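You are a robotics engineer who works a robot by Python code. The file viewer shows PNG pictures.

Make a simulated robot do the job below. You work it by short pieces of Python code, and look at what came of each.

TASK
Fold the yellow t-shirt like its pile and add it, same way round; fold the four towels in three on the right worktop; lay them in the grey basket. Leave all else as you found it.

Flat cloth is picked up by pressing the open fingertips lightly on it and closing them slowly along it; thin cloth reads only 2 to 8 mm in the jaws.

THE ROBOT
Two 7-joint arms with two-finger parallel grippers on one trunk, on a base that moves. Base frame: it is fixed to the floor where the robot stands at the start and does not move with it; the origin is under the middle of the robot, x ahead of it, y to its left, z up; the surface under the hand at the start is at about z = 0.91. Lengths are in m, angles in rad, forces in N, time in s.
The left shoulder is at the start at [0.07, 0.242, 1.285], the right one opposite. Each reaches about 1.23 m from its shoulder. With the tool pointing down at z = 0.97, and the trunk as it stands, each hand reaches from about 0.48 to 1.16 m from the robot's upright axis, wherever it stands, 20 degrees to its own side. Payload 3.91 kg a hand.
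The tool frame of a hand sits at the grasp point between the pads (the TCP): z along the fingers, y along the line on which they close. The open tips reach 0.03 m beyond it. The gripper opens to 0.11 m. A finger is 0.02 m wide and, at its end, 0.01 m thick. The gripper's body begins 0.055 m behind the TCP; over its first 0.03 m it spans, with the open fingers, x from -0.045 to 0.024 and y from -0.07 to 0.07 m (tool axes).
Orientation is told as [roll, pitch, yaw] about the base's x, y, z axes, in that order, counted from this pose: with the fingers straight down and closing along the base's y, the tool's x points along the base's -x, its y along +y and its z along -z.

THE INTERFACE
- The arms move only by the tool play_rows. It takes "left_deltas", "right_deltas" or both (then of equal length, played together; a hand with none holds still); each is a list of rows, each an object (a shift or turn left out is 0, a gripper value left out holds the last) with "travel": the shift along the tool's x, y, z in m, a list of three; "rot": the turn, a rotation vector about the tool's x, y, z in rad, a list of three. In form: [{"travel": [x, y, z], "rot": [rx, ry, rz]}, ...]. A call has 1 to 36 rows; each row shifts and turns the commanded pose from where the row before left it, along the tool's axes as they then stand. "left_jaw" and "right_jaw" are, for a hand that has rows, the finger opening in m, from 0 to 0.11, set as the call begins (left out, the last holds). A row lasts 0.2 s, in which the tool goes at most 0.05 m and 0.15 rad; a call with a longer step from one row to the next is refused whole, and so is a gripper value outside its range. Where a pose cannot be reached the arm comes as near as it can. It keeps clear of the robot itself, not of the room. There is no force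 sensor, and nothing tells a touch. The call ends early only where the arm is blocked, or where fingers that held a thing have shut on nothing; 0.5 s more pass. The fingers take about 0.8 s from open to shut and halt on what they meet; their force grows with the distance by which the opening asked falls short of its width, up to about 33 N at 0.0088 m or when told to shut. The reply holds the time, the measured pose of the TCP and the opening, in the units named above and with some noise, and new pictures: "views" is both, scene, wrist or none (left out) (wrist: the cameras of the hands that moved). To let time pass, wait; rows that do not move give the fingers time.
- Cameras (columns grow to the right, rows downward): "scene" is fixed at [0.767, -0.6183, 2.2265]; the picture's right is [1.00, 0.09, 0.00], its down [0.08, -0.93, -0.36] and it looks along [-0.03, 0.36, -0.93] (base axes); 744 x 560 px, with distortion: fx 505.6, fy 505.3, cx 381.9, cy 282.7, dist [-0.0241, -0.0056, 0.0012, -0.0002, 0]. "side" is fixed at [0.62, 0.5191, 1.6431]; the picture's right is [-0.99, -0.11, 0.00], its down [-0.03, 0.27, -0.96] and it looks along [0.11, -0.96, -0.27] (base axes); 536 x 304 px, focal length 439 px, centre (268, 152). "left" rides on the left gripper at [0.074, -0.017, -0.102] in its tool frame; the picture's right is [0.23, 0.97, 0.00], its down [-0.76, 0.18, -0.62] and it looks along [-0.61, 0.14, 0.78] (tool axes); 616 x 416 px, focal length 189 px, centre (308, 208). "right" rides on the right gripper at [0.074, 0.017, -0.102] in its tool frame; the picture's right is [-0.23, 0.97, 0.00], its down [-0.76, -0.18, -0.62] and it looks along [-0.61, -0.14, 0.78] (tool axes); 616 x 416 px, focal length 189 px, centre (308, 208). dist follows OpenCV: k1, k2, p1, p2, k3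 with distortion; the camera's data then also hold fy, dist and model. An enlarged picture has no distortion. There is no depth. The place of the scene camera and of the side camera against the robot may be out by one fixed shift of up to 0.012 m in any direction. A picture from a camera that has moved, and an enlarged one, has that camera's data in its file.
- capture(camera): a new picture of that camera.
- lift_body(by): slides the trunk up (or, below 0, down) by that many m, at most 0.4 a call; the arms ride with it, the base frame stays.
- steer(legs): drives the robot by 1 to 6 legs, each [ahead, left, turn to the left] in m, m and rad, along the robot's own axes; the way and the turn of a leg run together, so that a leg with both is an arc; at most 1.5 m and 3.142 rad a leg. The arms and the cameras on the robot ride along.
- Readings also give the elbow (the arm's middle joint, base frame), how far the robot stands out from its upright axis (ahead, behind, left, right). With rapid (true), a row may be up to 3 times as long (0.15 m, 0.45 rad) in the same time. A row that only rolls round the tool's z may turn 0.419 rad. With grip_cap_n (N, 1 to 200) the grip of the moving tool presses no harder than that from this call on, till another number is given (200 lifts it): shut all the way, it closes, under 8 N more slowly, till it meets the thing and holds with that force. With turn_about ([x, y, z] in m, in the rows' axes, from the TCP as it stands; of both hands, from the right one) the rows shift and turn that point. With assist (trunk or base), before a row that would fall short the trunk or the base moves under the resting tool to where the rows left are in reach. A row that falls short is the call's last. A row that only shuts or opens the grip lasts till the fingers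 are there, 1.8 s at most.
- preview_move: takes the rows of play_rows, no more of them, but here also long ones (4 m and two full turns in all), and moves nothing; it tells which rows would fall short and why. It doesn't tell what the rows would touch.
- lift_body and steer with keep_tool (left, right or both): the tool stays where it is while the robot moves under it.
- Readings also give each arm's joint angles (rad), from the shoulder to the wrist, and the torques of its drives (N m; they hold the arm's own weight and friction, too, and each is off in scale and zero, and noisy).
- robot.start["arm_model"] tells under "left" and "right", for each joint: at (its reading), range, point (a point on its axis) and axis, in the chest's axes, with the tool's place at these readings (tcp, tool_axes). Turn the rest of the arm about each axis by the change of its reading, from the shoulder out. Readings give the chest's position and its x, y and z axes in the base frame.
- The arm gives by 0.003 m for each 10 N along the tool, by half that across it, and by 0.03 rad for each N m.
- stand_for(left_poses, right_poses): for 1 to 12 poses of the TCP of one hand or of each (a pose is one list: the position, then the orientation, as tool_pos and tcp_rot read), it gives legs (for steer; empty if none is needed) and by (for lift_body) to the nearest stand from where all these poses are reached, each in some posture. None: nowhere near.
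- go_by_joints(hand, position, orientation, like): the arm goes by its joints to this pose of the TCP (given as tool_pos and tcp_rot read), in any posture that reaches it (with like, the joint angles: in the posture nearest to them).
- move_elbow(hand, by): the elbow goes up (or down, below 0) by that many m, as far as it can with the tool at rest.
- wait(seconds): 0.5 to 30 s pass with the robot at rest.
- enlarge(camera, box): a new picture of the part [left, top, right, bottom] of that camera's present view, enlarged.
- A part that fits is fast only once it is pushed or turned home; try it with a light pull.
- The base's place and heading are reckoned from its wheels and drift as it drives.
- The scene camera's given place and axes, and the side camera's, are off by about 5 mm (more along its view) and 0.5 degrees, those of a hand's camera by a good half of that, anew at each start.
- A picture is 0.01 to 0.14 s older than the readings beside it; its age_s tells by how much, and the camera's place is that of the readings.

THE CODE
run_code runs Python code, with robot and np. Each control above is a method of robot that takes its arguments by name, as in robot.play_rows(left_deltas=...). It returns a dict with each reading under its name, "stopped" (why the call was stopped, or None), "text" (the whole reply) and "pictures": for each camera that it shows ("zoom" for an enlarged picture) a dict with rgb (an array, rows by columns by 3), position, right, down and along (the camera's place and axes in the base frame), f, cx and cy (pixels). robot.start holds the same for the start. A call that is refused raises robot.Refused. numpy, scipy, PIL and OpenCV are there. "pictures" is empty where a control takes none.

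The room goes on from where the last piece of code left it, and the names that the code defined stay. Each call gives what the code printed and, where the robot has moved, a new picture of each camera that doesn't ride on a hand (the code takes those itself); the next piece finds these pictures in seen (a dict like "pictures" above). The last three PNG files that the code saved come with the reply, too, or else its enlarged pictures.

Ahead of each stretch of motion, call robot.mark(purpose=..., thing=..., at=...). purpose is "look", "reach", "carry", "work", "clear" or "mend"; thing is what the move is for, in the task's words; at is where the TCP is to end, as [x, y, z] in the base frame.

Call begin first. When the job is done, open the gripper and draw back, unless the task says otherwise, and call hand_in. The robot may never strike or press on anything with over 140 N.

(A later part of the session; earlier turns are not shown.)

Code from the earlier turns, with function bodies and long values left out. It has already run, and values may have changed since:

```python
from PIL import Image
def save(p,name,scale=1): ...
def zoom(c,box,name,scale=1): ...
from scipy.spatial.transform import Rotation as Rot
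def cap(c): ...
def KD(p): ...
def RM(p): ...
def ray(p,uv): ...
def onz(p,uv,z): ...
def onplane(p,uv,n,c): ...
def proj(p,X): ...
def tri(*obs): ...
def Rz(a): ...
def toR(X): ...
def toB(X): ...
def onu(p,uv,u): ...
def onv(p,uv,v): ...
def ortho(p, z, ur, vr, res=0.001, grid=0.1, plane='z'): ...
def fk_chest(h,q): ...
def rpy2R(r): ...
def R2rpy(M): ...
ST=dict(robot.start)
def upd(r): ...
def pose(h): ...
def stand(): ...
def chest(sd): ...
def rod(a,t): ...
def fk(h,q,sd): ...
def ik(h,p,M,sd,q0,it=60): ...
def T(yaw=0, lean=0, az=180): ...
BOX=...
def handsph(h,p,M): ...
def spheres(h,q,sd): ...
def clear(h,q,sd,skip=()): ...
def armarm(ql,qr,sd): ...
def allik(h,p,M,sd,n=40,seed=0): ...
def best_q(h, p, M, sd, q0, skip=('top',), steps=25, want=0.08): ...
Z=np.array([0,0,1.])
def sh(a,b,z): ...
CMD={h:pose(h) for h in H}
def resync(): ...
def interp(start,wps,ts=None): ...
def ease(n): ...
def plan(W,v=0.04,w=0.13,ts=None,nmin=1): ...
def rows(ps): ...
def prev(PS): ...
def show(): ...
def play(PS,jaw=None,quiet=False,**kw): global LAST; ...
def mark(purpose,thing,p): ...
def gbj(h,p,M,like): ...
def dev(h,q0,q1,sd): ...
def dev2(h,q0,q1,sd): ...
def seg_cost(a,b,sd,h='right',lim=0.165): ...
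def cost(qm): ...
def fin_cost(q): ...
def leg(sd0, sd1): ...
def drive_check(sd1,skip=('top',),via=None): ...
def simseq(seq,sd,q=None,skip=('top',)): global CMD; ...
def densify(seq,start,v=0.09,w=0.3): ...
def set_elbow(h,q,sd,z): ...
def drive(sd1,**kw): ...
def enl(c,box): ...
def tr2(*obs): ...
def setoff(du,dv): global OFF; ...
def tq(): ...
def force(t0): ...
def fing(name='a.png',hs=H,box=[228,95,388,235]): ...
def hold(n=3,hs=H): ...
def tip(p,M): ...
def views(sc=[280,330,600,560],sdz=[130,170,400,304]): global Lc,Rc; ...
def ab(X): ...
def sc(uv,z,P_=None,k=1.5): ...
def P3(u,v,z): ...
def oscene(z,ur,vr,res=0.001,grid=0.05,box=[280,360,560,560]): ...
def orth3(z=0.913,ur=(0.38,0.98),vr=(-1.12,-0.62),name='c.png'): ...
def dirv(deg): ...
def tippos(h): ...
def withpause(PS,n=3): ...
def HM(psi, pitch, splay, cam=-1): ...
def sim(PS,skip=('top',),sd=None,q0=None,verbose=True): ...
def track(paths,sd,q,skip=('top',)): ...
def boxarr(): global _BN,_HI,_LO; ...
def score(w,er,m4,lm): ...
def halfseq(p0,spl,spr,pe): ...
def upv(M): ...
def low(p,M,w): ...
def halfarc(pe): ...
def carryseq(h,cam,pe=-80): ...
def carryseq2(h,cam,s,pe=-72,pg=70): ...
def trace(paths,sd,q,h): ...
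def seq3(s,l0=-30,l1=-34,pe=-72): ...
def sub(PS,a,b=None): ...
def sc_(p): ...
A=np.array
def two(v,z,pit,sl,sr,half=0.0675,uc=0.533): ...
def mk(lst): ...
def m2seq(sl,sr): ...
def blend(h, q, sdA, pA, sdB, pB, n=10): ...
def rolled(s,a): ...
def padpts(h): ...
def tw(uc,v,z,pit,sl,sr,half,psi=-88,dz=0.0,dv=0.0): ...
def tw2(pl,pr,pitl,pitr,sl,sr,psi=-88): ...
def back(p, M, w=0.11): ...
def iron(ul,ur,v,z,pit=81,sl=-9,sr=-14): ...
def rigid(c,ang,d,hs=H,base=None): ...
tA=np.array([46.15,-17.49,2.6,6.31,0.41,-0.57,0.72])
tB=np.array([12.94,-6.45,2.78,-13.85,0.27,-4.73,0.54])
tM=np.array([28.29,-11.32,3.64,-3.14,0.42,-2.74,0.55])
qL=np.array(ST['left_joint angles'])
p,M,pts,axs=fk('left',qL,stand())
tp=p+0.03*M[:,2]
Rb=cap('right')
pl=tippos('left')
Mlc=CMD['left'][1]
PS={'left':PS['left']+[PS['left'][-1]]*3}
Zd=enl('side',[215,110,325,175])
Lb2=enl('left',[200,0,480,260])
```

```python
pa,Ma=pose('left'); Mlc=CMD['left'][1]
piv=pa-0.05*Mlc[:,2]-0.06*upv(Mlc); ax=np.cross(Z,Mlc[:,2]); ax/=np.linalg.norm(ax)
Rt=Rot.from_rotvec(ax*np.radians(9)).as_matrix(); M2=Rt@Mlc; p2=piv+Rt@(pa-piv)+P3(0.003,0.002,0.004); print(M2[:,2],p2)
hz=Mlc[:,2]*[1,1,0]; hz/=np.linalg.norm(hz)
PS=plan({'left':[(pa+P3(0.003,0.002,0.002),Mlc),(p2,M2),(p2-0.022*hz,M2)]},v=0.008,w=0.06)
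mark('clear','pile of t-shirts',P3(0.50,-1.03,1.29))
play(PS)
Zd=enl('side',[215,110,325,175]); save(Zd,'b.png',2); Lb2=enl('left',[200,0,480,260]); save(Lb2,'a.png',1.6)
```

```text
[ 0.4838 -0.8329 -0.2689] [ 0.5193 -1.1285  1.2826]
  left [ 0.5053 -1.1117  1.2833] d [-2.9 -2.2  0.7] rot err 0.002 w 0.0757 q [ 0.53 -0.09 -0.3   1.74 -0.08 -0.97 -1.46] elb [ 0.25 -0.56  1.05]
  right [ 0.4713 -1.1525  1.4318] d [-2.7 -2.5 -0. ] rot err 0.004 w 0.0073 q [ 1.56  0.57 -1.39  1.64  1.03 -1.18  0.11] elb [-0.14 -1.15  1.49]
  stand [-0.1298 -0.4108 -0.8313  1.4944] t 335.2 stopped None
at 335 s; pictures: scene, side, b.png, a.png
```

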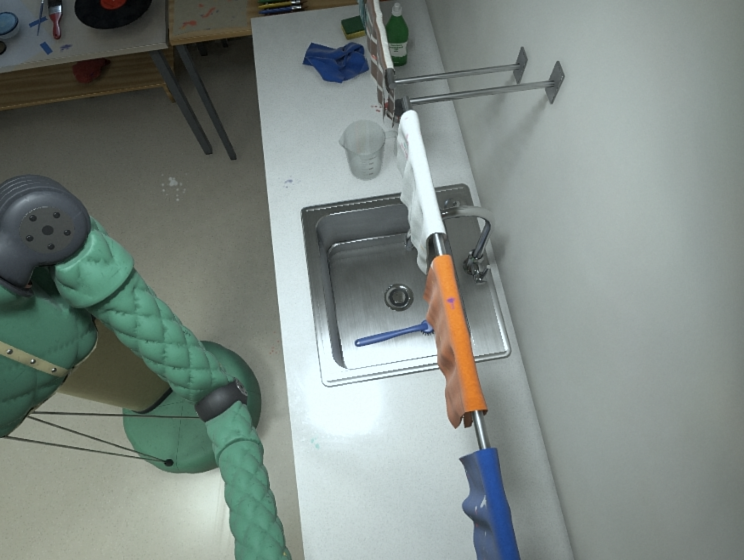

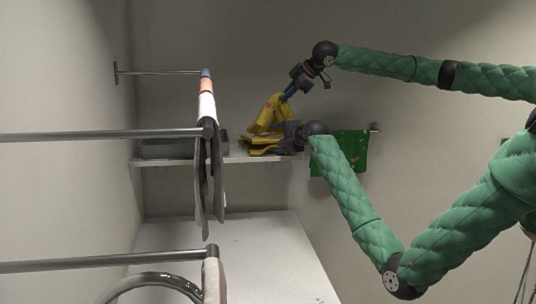

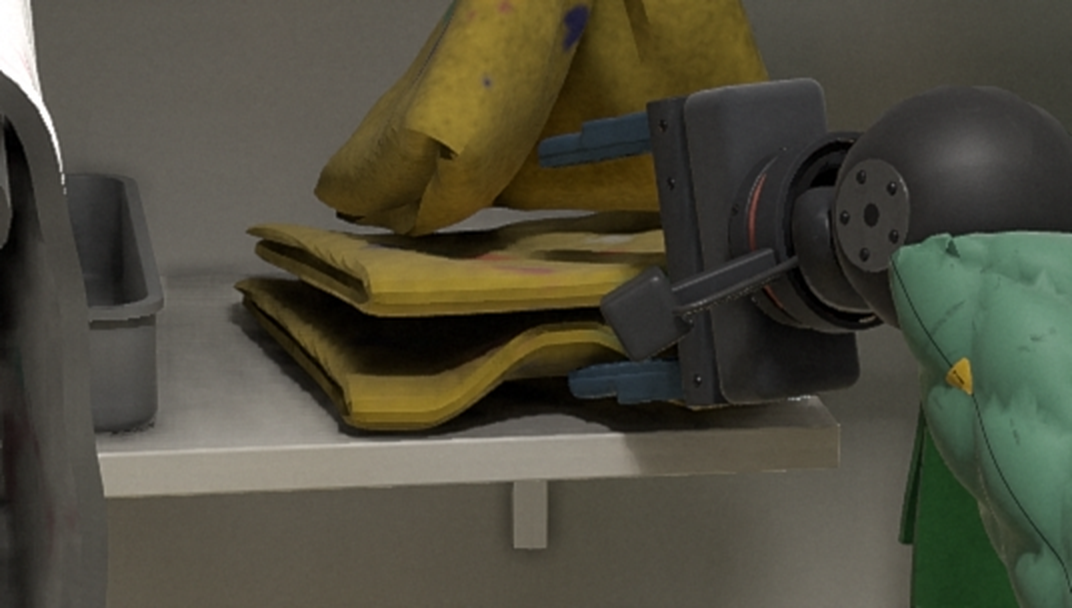

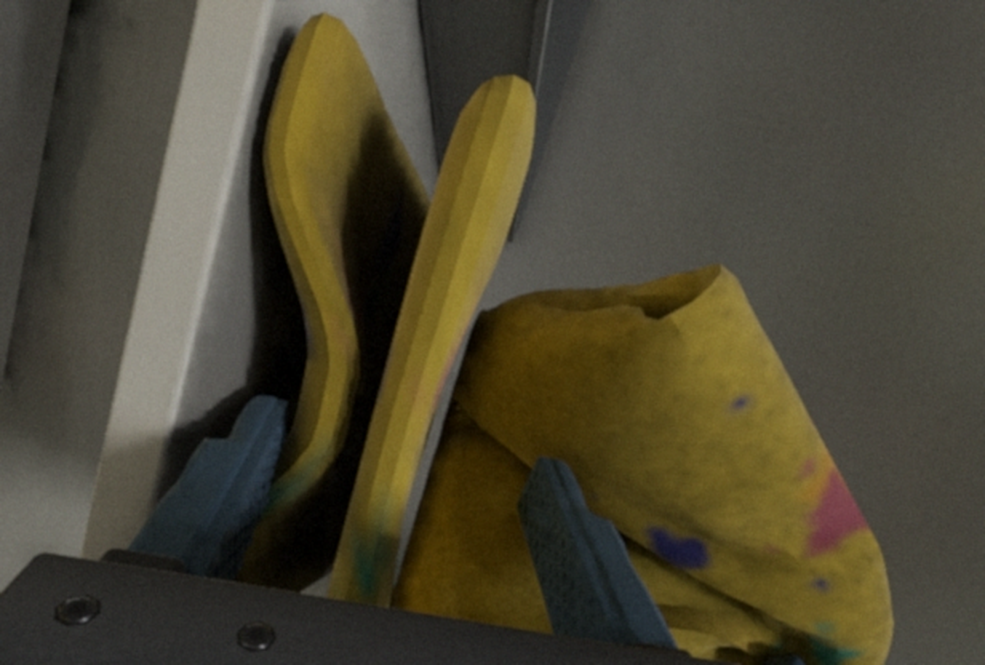

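```python
Rb=cap('right'); 
Mp4=HM(-88,12,-30,-1)
PS=plan({'right':[tip(P3(0.486,-1.155,1.36),HM(-88,22,-34,-1)),tip(P3(0.482,-1.165,1.30),Mp4)]},v=0.018,w=0.08); sim(PS,skip=('top','pile'))
Zd_=enl('side',[215,110,325,175])
for uv in [(372,285),(600,275),(250,232),(560,330),(348,420)]: print(uv,[ (onv(Zd_,A(uv)/2,v_)+P3(0.017,0,0)).round(3) for v_ in(-1.09,-1.12,-1.28)])
print({k:X.round(3) for k,X in padpts('left').items()})
save(Rb,'c.png',2)
```

```text
sim right n 8 err 0.000 [ 1.45  0.57 -1.39  1.54  1.21 -1.17  0.07] elb [-0.13 -1.16  1.44] (0.83, 'q6', 0) [('grail', (0.13, 8)), ('wallR', (0.133, 3)), ('shelf', (0.133, 8))]
 arms 0.004
(372, 285) [array([ 0.601, -1.09 ,  1.281]), array([ 0.598, -1.12 ,  1.274]), array([ 0.582, -1.28 ,  1.234])]
(600, 275) [array([ 0.518, -1.09 ,  1.282]), array([ 0.513, -1.12 ,  1.275]), array([ 0.488, -1.28 ,  1.235])]
(250, 232) [array([ 0.645, -1.09 ,  1.302]), array([ 0.643, -1.12 ,  1.295]), array([ 0.632, -1.28 ,  1.257])]
(560, 330) [array([ 0.532, -1.09 ,  1.262]), array([ 0.528, -1.12 ,  1.254]), array([ 0.504, -1.28 ,  1.212])]
(348, 420) [array([ 0.611, -1.09 ,  1.231]), array([ 0.608, -1.12 ,  1.222]), array([ 0.593, -1.28 ,  1.176])]
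{(-1, -1): array([ 0.507, -1.132,  1.238]), (-1, 1): array([ 0.515, -1.151,  1.311]), (1, -1): array([ 0.525, -1.122,  1.239]), (1, 1): array([ 0.532, -1.141,  1.312])}
at 335 s; pictures: c.png
```

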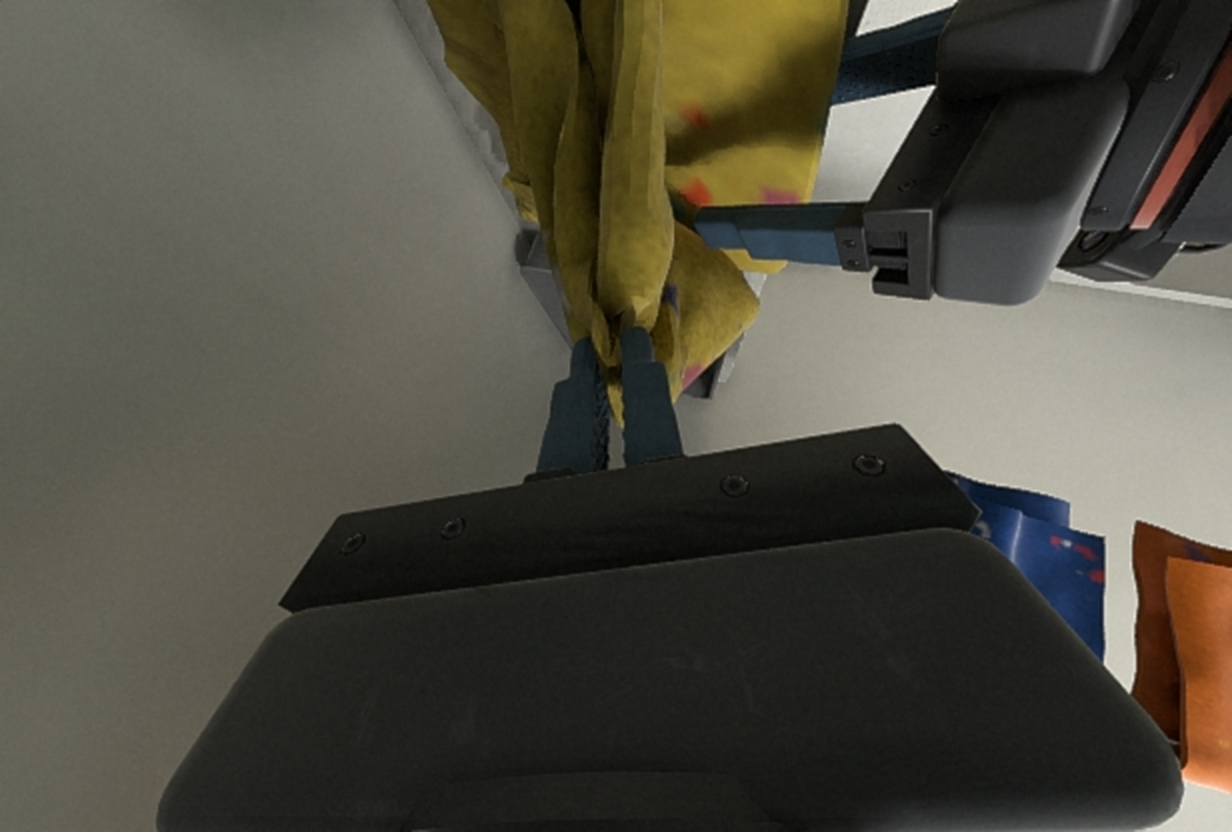

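```python
Mp4=HM(-88,2,-26,-1)
PS=plan({'right':[tip(P3(0.490,-1.168,1.36),HM(-88,14,-31,-1)),tip(P3(0.488,-1.185,1.292),Mp4)]},v=0.018,w=0.08); sim(PS,skip=('top','pile'))
mark('mend','pile of t-shirts',PS['right'][-1][0])
play(PS)
for z in (1.284,1.278,1.272,1.267,1.262,1.257):
    play(plan({'right':[tip(P3(0.488,-1.185,z),Mp4)]},v=0.008),quiet=True)
    dz=pose('right')[0][2]-CMD['right'][0][2]; print(z,round(dz*1000,1))
    if dz>0.0014: break
Zd=enl('side',[215,110,325,175]); save(Zd,'b.png',2); Lb2=enl('left',[200,0,480,260]); save(Lb2,'a.png',1.6); Rb=cap('right'); save(Rb,'c.png',2)
```

```text
sim right n 10 err 0.000 [ 1.44  0.53 -1.35  1.39  1.4  -1.24 -0.03] elb [-0.11 -1.15  1.43] (0.77, 'q6', 10) [('wallR', (0.1, 10)), ('grail', (0.104, 10)), ('green', (0.128, 10))]
 arms 0.031
  left [ 0.506  -1.1115  1.282 ] d [-2.3 -2.  -0.6] rot err 0.002 w 0.0764 q [ 0.53 -0.09 -0.3   1.74 -0.08 -0.97 -1.46] elb [ 0.25 -0.56  1.05]
  right [ 0.472  -1.1853  1.3221] d [-2.8 -0.8  3.2] rot err 0.004 w 0.0073 q [ 1.44  0.53 -1.34  1.41  1.4  -1.25 -0.01] elb [-0.12 -1.15  1.44]
  stand [-0.1298 -0.4108 -0.8313  1.4945] t 337.8 stopped None
1.284 7.3
at 340 s; pictures: scene, side, b.png, a.png, c.png
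```

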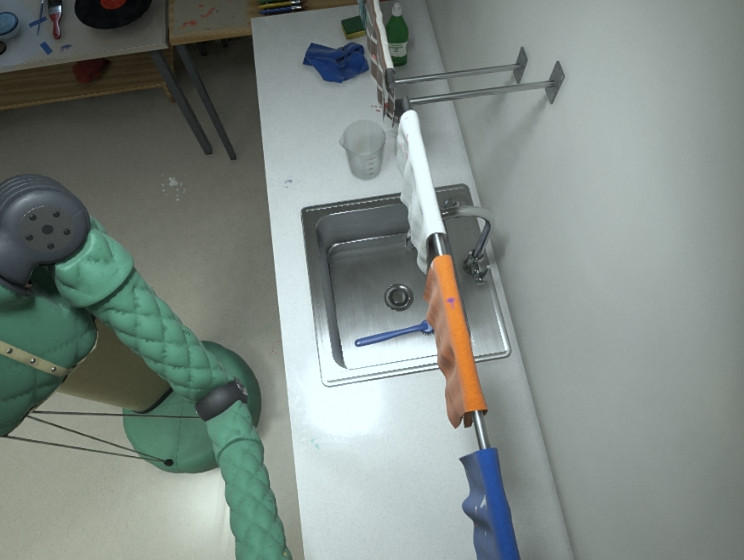

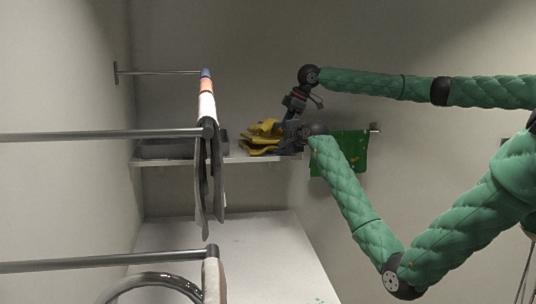

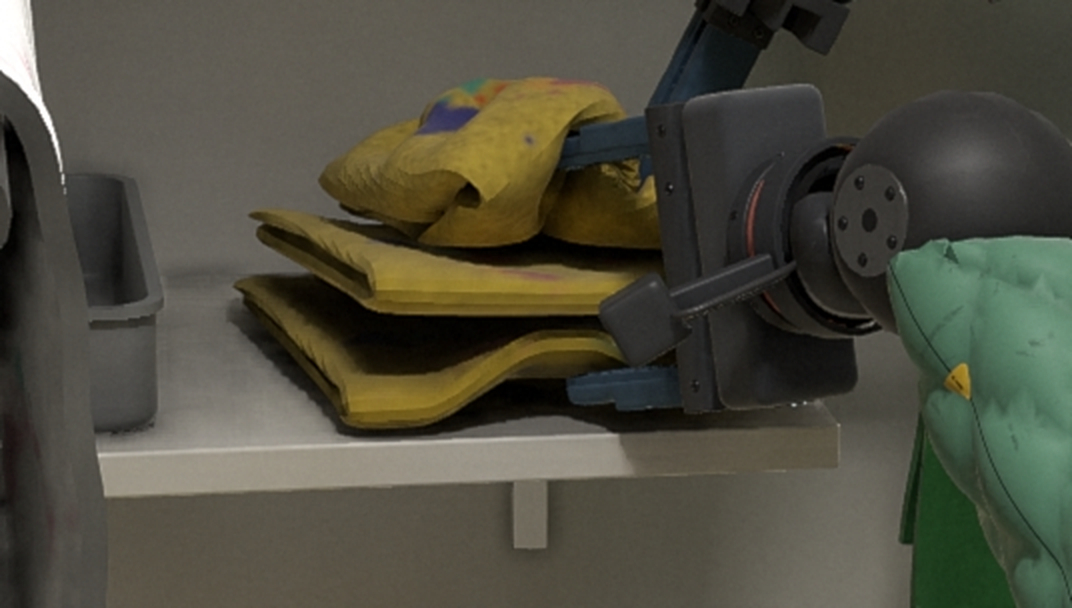

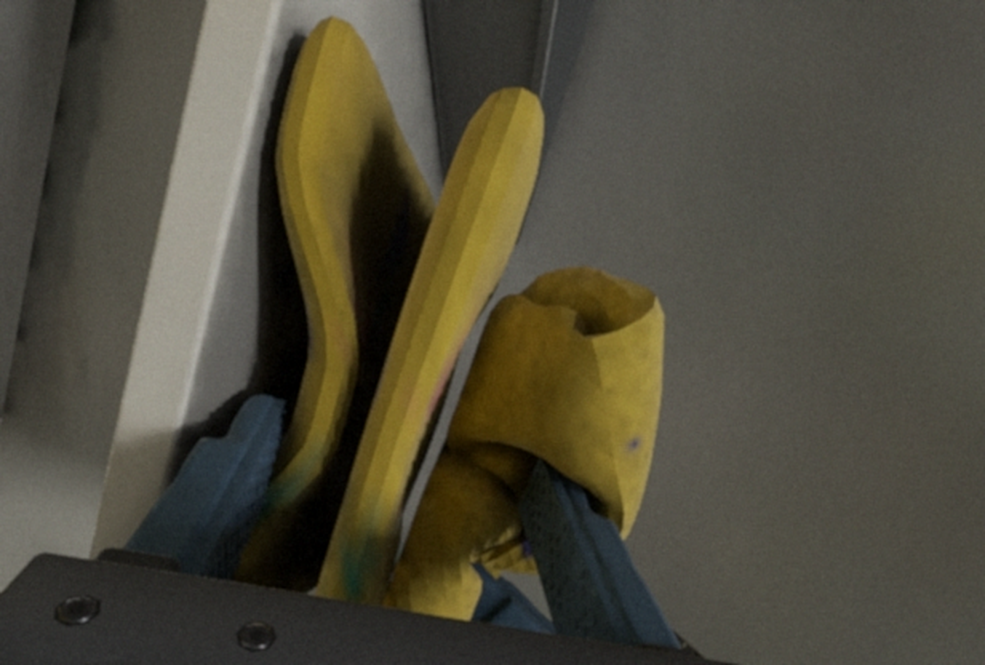

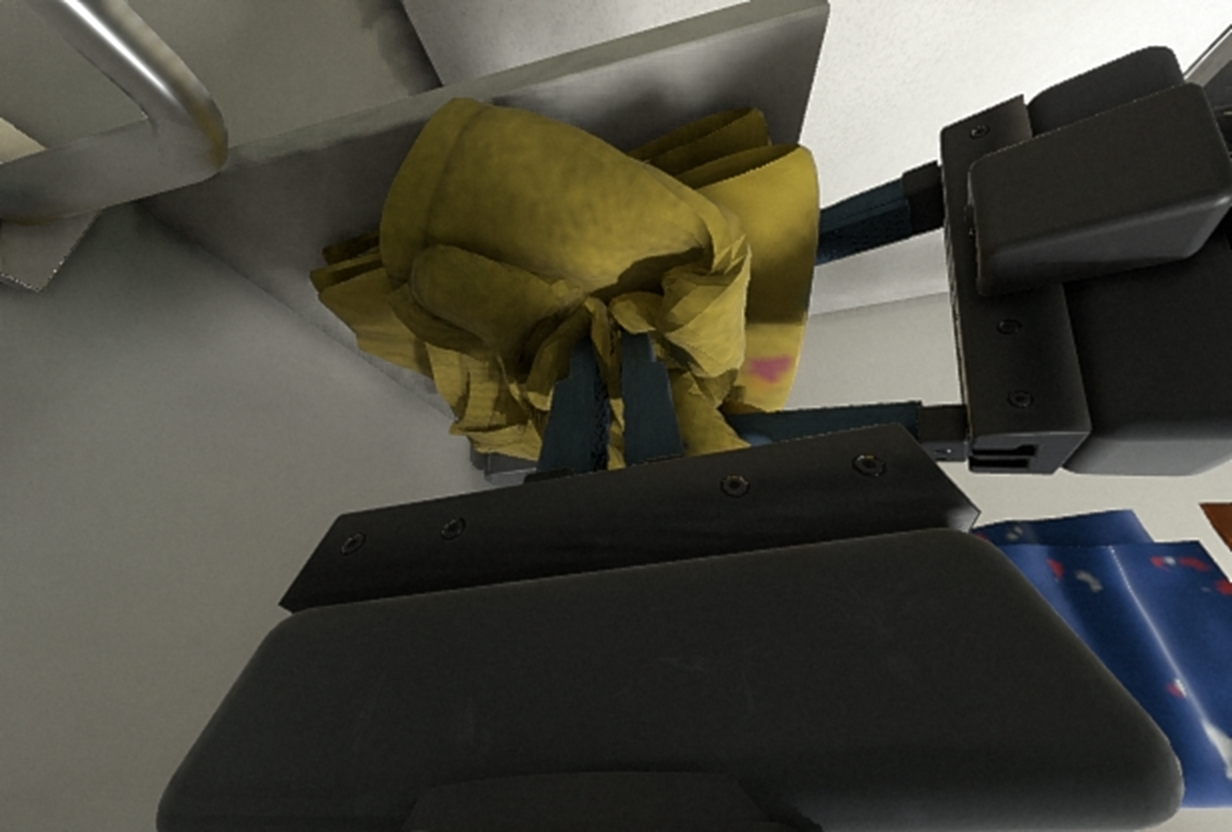

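```python
pa,M2=CMD['left']
W={'left':[(pa-0.02*hz+P3(0,0,0.0005),M2),(pa-0.085*hz+P3(0.01,0,0.002),M2)],'right':[tip(P3(0.488,-1.185,1.2865),Mp4),tip(P3(0.488,-1.185,1.287),Mp4)]}
PS=plan(W,v=0.015); sim(PS,skip=('top','pile'))
mark('clear','pile of t-shirts',PS['left'][-1][0])
play(PS)
Lb2=enl('left',[200,0,480,260]); save(Lb2,'c.png',1.4)
PS=plan({'right':[tip(P3(0.490,-1.18,1.36),HM(-88,6,-28,-1)),tip(P3(0.495,-1.16,1.52),HM(-88,10,-32,-1))]},v=0.03,w=0.08); sim(PS,skip=('top','pile'))
mark('mend','yellow t-shirt',PS['right'][-1][0])
play(PS)
Zd=enl('side',[205,55,335,170]); save(Zd,'b.png',2); Lb2=enl('left',[200,0,560,280]); save(Lb2,'a.png',1.8)
```

```text
sim left n 7 err 0.000 [ 0.42 -0.06 -0.31  1.92 -0.08 -1.05 -1.47] elb [ 0.24 -0.52  1.02] (0.31, 'q2', 0) [('shelf', (0.043, 0)), ('top*', (0.116, 7)), ('blue', (0.16, 0))]
 sim right n 7 err 0.000 [ 1.43  0.52 -1.34  1.39  1.39 -1.24 -0.03] elb [-0.1  -1.15  1.43] (0.77, 'q6', 7) [('grail', (0.097, 0)), ('wallR', (0.1, 0)), ('green', (0.123, 0))]
 arms 0.025
  left [ 0.4738 -1.0377  1.2848] d [-1.7 -1.7  0.2] rot err 0.003 w 0.0756 q [ 0.42 -0.06 -0.3   1.94 -0.08 -1.06 -1.48] elb [ 0.23 -0.52  1.02]
  right [ 0.4723 -1.1869  1.3136] d [-2.6 -2.4 -0.3] rot err 0.003 w 0.0073 q [ 1.43  0.52 -1.35  1.4   1.39 -1.24 -0.02] elb [-0.12 -1.14  1.44]
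  stand [-0.1298 -0.4108 -0.8313  1.494 ] t 342.3 stopped None
 sim right n 10 err 0.000 [ 1.65  0.51 -1.27  1.44  1.39 -1.36  0.02] elb [-0.09 -1.15  1.54] (0.65, 'q6', 10) [('wallR', (0.1, 0)), ('grail', (0.1, 0)), ('green', (0.125, 0))]
 arms 0.098
  left [ 0.4736 -1.038   1.2846] d [-1.9 -2.   0. ] rot err 0.003 w 0.0756 q [ 0.42 -0.06 -0.3   1.93 -0.08 -1.05 -1.48] elb [ 0.23 -0.51  1.02]
  right [ 0.4767 -1.1594  1.5445] d [-2.3 -3.2 -0.6] rot err 0.004 w 0.0073 q [ 1.64  0.5  -1.27  1.45  1.39 -1.36  0.03] elb [-0.11 -1.14  1.54]
  stand [-0.1298 -0.4108 -0.8313  1.4967] t 344.8 stopped None
at 345 s; pictures: scene, side, c.png, b.png, a.png
```

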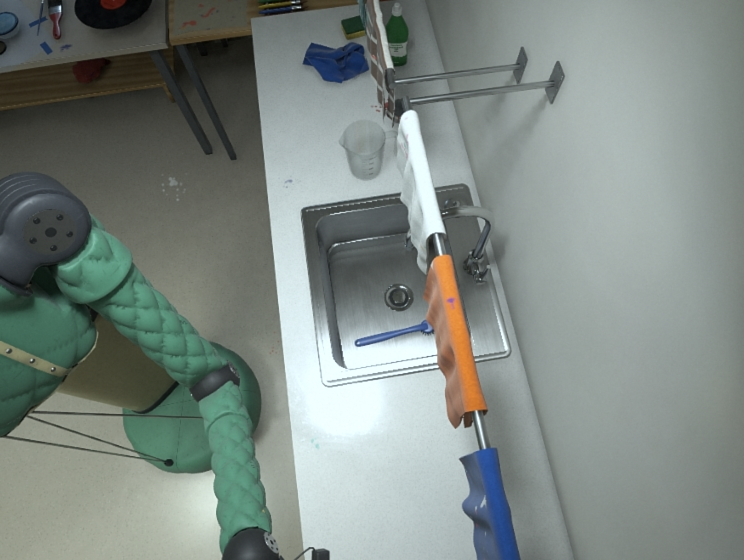

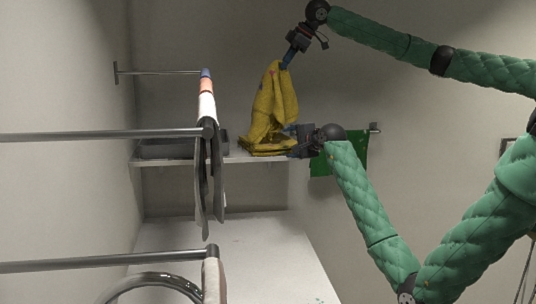

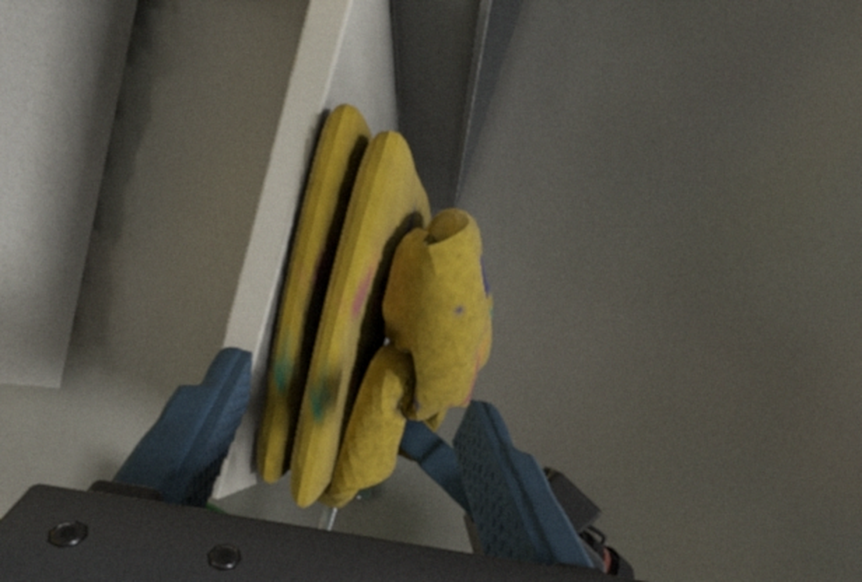

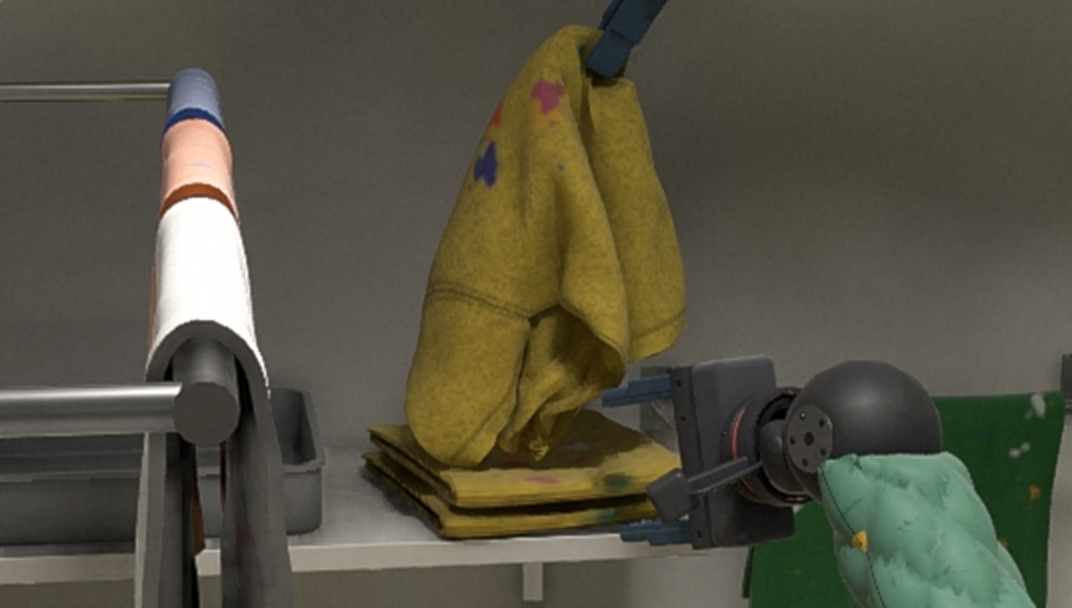

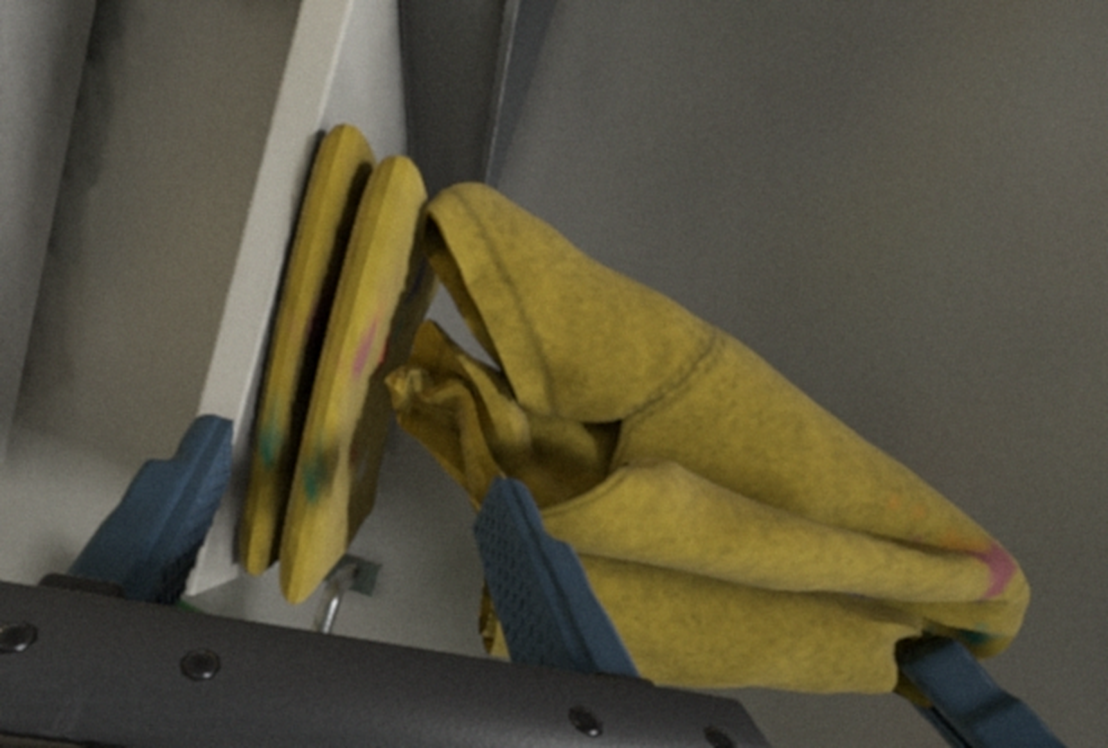

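```python
Lb3=enl('left',[220,30,400,250]); save(Lb3,'a.png',2); Rc=cap('right'); save(Rc,'c.png',2); Zd=enl('side',[230,120,310,170]); save(Zd,'b.png',2)
```

```text
at 346 s; pictures: a.png, c.png, b.png
```

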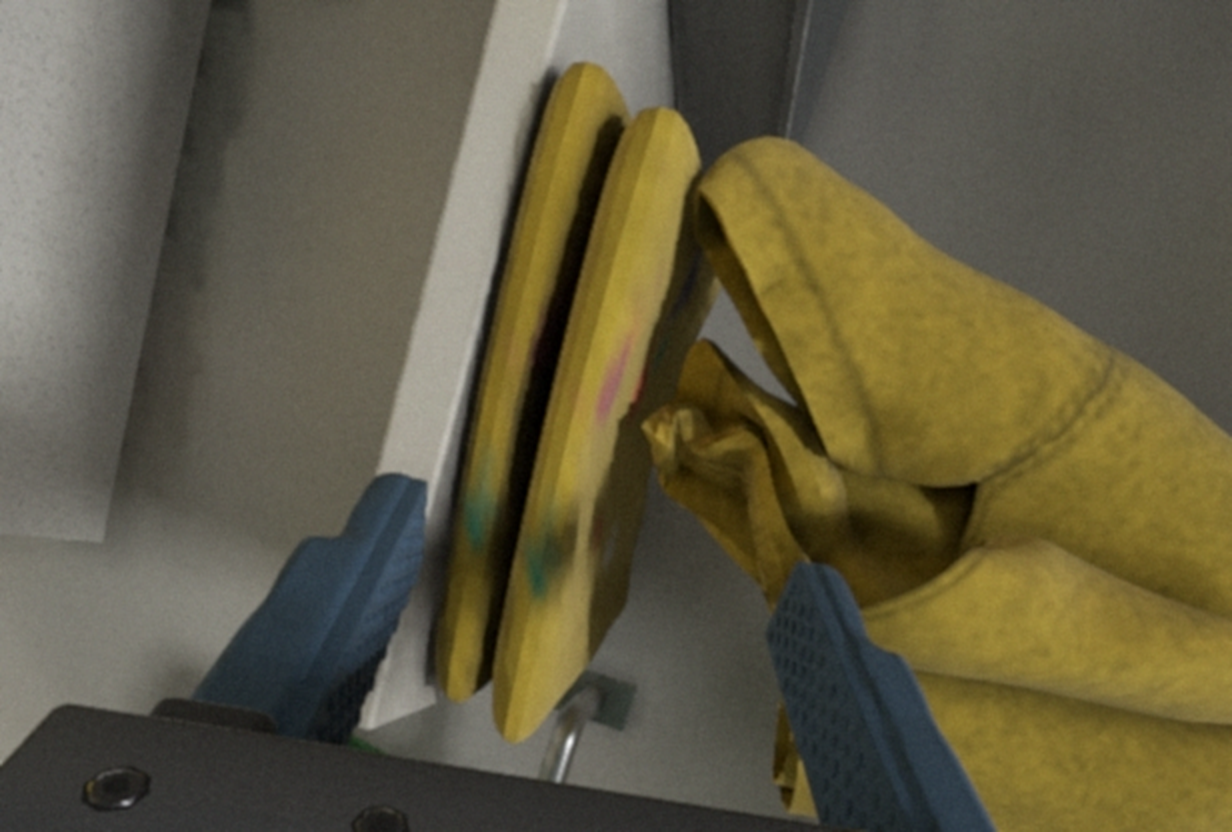

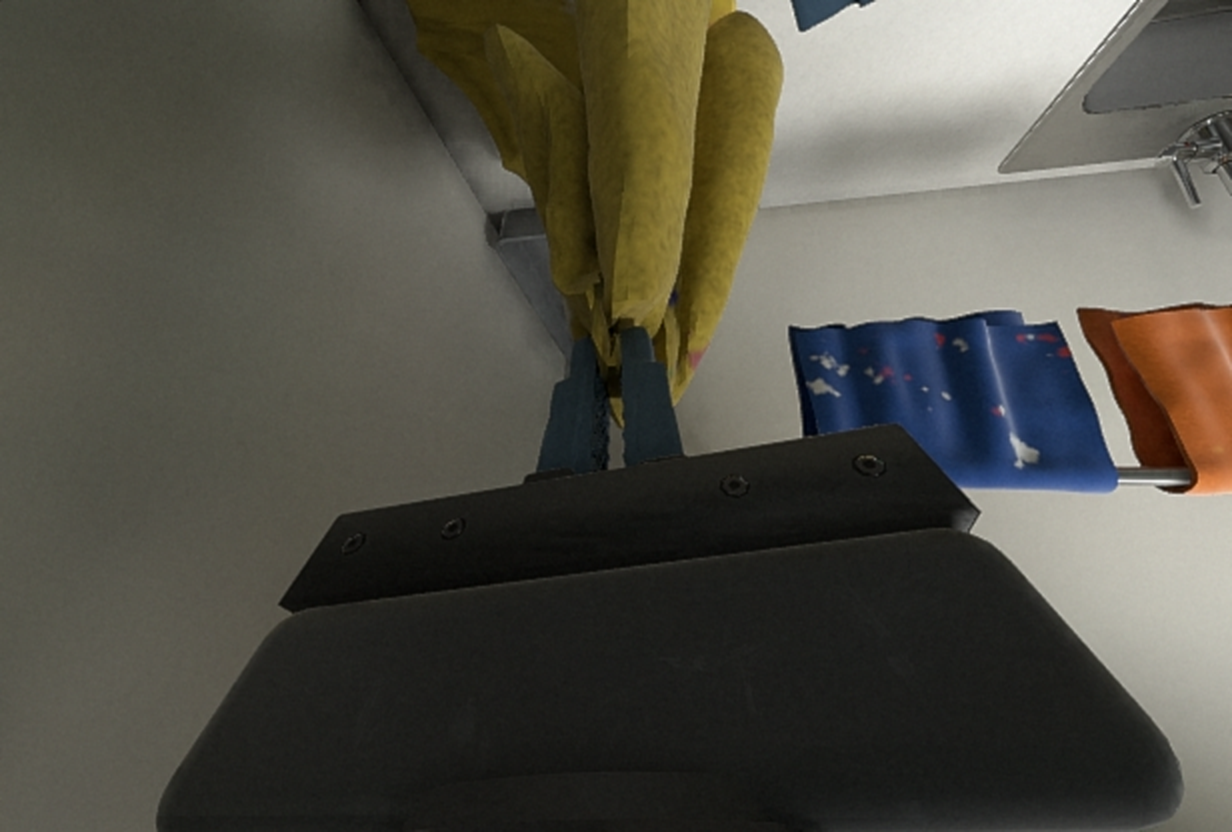

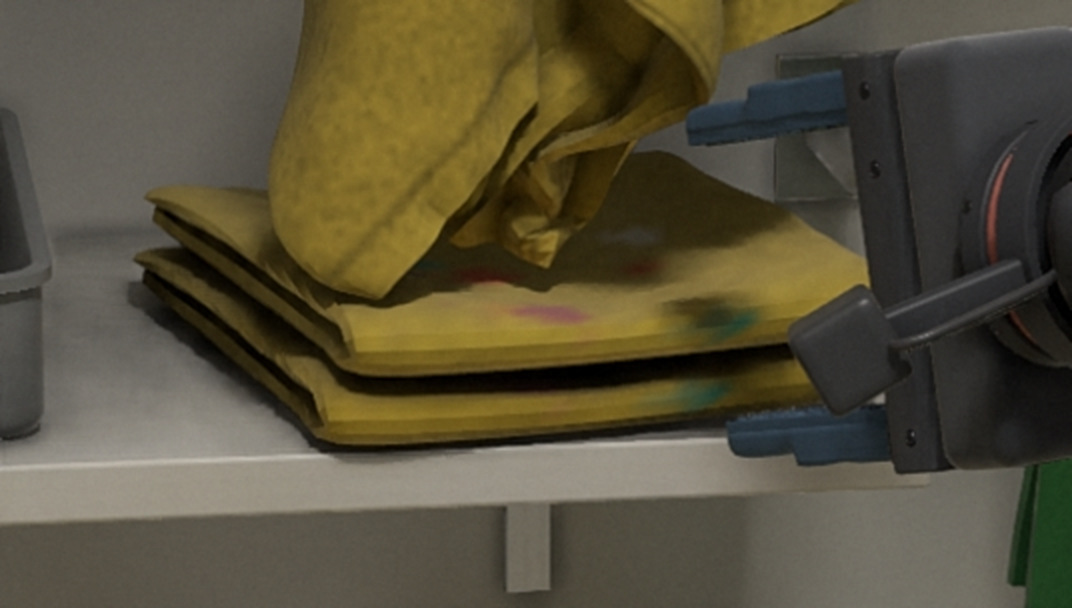

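```python
def sd_(p,du=0.017):
    p=dict(p); p['position']=p['position']+toB(P3(du,0,0)); return p
Zd2=sd_(Zd)
print('reg',[(proj(Zd2,toB(X))[0]*2).round(0) for X in padpts('left').values()])
for nm,a,b in [('bot +u',(583,65),(325,420)),('mid +u',(660,110),(352,352)),('bot teal',(477,520),(705,395)),('mid teal',(540,570),(730,325)),('pink',(612,385),(548,314))]:
    print(nm,tr2((Lb3,A(a)/2),(Zd2,A(b)/2)))
for nm,a,z in [('bot +u',(583,65),1.229),('bot -u',(458,698),1.229),('mid +u',(660,110),1.249),('mid -u',(513,740),1.251),('shelf',(362,725),1.22),('shelf2',(565,10),1.22)]: print(nm,toR(onz(Lb3,A(a)/2,z)).round(3))
for nm,b,z in [('mid collar +u',(148,197),1.254),('bot collar +u',(137,260),1.23),('mid collar -u',(660,152),1.254),('bot +u',(325,420),1.229),('mid +u',(352,352),1.249)]: print(nm,toR(onz(Zd2,A(b)/2,z)).round(3))
```

```text
reg [array([785., 406.]), array([749., 137.]), array([730., 416.]), array([693., 145.])]
bot +u (array([ 0.6006, -1.0957,  1.2289]), [0.001, 0.001])
mid +u (array([ 0.5933, -1.0928,  1.2503]), [0.0002, 0.0002])
bot teal (array([ 0.489 , -1.1106,  1.2285]), [0.0005, 0.0005])
mid teal (array([ 0.4805, -1.119 ,  1.2475]), [0.0001, 0.0001])
pink (array([ 0.5347, -1.1122,  1.2541]), [0.0003, 0.0003])
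bot +u [ 0.599 -1.093  1.229]
bot -u [ 0.432 -1.137  1.229]
mid +u [ 0.596 -1.097  1.249]
mid -u [ 0.425 -1.136  1.251]
shelf [ 0.428 -1.089  1.22 ]
shelf2 [ 0.611 -1.095  1.22 ]
mid collar +u [ 0.638 -1.273  1.254]
bot collar +u [ 0.641 -1.288  1.23 ]
mid collar -u [ 0.469 -1.312  1.254]
bot +u [ 0.6   -1.099  1.229]
mid +u [ 0.593 -1.098  1.249]
at 346 s; pictures: none, as the robot has not moved
```

```python
import inspect
names=['toR','toB','P3','dirv','Rz','cap','enl','zoom','save','onz','onu','onv','tr2','proj','ortho','oscene','sc_','sd_','views','orth3','fing','padpts','upd','pose','stand','resync','show','tippos','T','HM','tip','low','back','upv','plan','sub','withpause','hold','mk','tw','tw2','rigid','sim','prev','play','mark','simseq','densify','track','score','blend','trace','fk','ik','allik','set_elbow','clear','armarm','handsph','dev2','setoff','boxarr','leg','drive_check','drive','gbj','tq','force','carryseq2']
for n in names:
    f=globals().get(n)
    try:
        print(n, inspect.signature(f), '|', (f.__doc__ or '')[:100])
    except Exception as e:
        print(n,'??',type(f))
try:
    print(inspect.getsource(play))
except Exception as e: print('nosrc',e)
print(BOX)
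p=cap('scene'); save(p,'a.png',1.5)
p=cap('side'); save(p,'b.png',2)
```

```text
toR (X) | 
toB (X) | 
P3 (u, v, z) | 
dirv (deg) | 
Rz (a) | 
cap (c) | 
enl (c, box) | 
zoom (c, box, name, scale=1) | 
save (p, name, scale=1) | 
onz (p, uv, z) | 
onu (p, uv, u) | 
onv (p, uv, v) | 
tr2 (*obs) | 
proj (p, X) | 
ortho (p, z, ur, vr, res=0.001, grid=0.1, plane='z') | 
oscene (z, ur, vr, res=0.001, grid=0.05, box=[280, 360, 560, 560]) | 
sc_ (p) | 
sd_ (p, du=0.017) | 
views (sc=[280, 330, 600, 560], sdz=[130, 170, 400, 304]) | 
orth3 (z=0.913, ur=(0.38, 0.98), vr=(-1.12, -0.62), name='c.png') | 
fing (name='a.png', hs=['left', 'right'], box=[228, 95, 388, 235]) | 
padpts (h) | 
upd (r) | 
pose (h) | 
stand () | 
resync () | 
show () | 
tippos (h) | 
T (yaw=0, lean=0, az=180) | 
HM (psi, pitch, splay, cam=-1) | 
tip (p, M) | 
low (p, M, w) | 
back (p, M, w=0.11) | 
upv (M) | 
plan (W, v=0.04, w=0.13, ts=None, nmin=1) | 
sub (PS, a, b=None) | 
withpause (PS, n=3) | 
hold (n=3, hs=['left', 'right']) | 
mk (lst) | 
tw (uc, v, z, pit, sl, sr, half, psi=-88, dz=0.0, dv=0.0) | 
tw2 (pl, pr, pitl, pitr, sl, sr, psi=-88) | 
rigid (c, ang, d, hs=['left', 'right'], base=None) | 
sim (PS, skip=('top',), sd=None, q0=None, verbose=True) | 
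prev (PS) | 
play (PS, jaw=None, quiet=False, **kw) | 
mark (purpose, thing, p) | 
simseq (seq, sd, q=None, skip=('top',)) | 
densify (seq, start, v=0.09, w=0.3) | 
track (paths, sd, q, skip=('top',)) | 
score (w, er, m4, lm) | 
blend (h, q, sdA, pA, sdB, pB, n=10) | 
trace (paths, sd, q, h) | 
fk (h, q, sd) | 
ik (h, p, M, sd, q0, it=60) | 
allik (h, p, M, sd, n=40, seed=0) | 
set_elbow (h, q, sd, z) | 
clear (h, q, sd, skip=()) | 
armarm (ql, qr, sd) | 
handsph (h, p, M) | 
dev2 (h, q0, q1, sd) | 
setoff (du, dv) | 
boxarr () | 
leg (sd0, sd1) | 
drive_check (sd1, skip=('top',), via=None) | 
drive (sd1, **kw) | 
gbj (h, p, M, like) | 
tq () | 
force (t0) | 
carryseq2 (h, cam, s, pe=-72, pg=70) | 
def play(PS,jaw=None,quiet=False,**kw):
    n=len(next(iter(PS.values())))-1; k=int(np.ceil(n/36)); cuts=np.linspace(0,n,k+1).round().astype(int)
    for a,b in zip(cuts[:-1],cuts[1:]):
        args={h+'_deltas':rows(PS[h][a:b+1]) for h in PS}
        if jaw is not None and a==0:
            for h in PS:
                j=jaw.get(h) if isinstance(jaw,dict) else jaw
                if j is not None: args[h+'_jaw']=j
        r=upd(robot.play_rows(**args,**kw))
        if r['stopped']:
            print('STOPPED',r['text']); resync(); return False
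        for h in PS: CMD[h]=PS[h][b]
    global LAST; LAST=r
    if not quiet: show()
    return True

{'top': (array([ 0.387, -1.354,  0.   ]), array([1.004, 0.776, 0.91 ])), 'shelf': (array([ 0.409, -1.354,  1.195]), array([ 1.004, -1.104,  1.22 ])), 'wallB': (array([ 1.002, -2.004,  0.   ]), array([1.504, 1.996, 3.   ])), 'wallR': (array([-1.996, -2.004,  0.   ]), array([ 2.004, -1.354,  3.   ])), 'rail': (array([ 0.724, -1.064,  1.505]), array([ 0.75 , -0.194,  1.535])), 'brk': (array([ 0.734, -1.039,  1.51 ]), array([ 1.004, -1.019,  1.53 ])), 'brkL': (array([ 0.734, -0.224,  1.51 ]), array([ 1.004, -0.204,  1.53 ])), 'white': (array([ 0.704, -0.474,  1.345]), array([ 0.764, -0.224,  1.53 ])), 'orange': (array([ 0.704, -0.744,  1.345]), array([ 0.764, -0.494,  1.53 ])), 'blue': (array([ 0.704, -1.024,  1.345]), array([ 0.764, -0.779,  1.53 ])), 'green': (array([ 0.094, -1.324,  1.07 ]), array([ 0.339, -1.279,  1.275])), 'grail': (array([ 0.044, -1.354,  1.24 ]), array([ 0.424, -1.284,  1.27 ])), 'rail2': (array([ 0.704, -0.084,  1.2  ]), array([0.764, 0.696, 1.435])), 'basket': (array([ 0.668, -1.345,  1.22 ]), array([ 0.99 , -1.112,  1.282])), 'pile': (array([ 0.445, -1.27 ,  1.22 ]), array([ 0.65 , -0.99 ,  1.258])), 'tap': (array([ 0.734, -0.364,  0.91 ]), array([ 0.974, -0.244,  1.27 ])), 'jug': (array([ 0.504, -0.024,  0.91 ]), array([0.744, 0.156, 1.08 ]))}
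at 346 s; pictures: a.png, b.png
```

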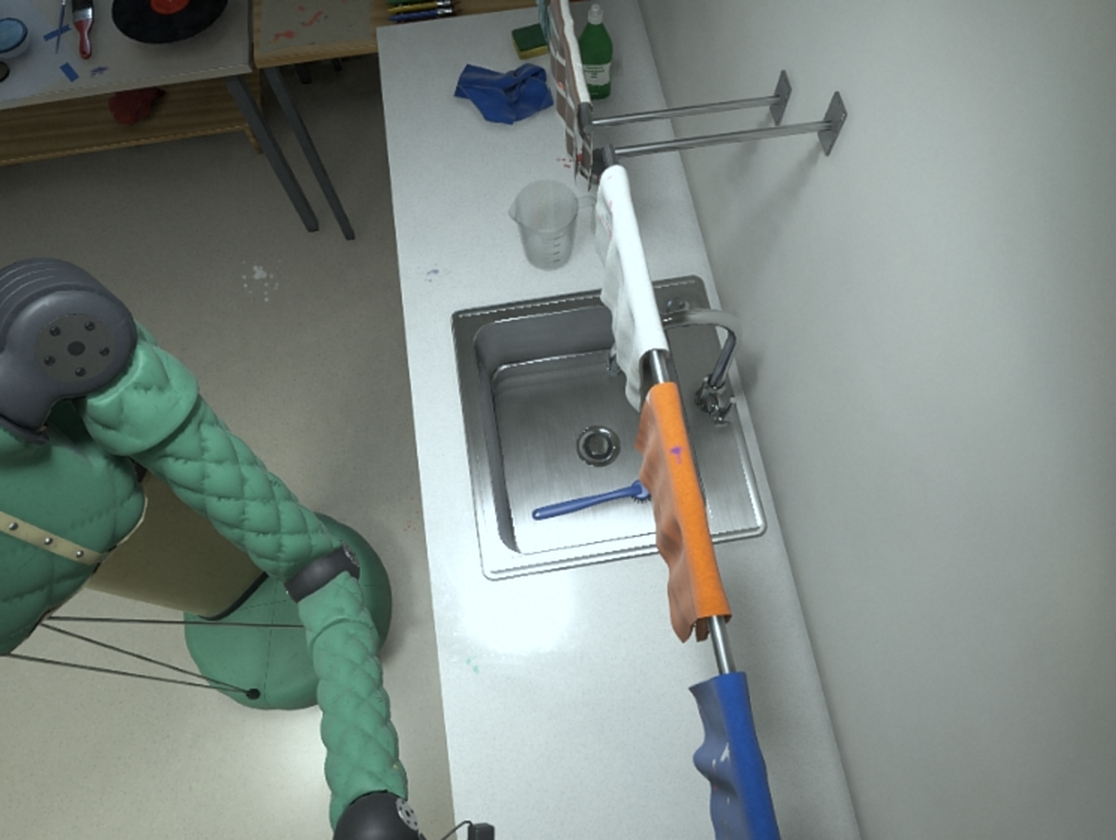

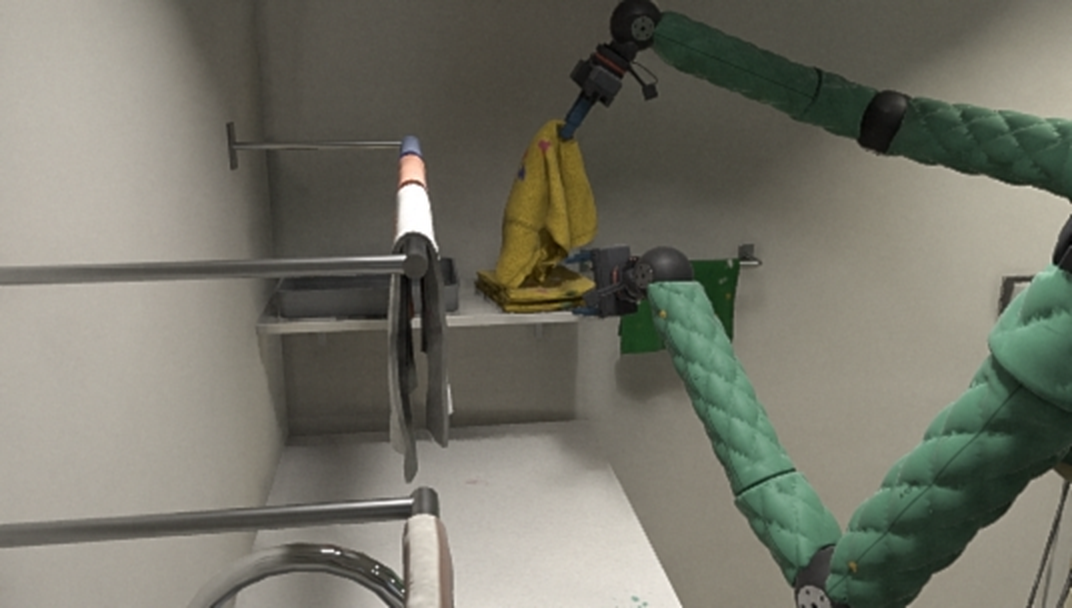

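```python
show()
Lc=cap('left');Rc=cap('right')
Image.fromarray(np.hstack([Lc['rgb'],Rc['rgb']])).resize((1848,624),Image.LANCZOS).save('a.png')
zoom('side',[210,40,330,175],'b.png',1.5)
print(Lc['position'],Lc['rgb'].shape)
import os; print([f for f in os.listdir('.') if f.endswith('.png') or f.endswith('.npy') or f.endswith('.pkl')])
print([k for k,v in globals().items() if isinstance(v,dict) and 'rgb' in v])
```

```text
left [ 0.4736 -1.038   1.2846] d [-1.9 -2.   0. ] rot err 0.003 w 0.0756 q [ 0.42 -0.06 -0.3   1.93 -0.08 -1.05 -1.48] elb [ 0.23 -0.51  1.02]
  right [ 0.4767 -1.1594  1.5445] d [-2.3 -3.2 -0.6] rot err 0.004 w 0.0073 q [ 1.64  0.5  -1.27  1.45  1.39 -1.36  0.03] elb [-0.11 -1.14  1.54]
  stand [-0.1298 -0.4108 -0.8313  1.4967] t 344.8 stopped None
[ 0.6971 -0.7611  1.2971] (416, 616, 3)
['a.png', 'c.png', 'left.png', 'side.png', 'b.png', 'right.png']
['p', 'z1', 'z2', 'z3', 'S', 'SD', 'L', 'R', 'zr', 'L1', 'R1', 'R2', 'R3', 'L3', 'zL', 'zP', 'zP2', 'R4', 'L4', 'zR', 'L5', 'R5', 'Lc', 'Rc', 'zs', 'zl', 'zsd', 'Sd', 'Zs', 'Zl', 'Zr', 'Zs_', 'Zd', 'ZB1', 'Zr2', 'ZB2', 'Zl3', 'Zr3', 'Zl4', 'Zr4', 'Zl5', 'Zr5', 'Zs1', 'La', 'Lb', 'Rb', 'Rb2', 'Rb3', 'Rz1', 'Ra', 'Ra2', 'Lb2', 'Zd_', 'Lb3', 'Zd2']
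at 346 s; pictures: a.png, b.png
```

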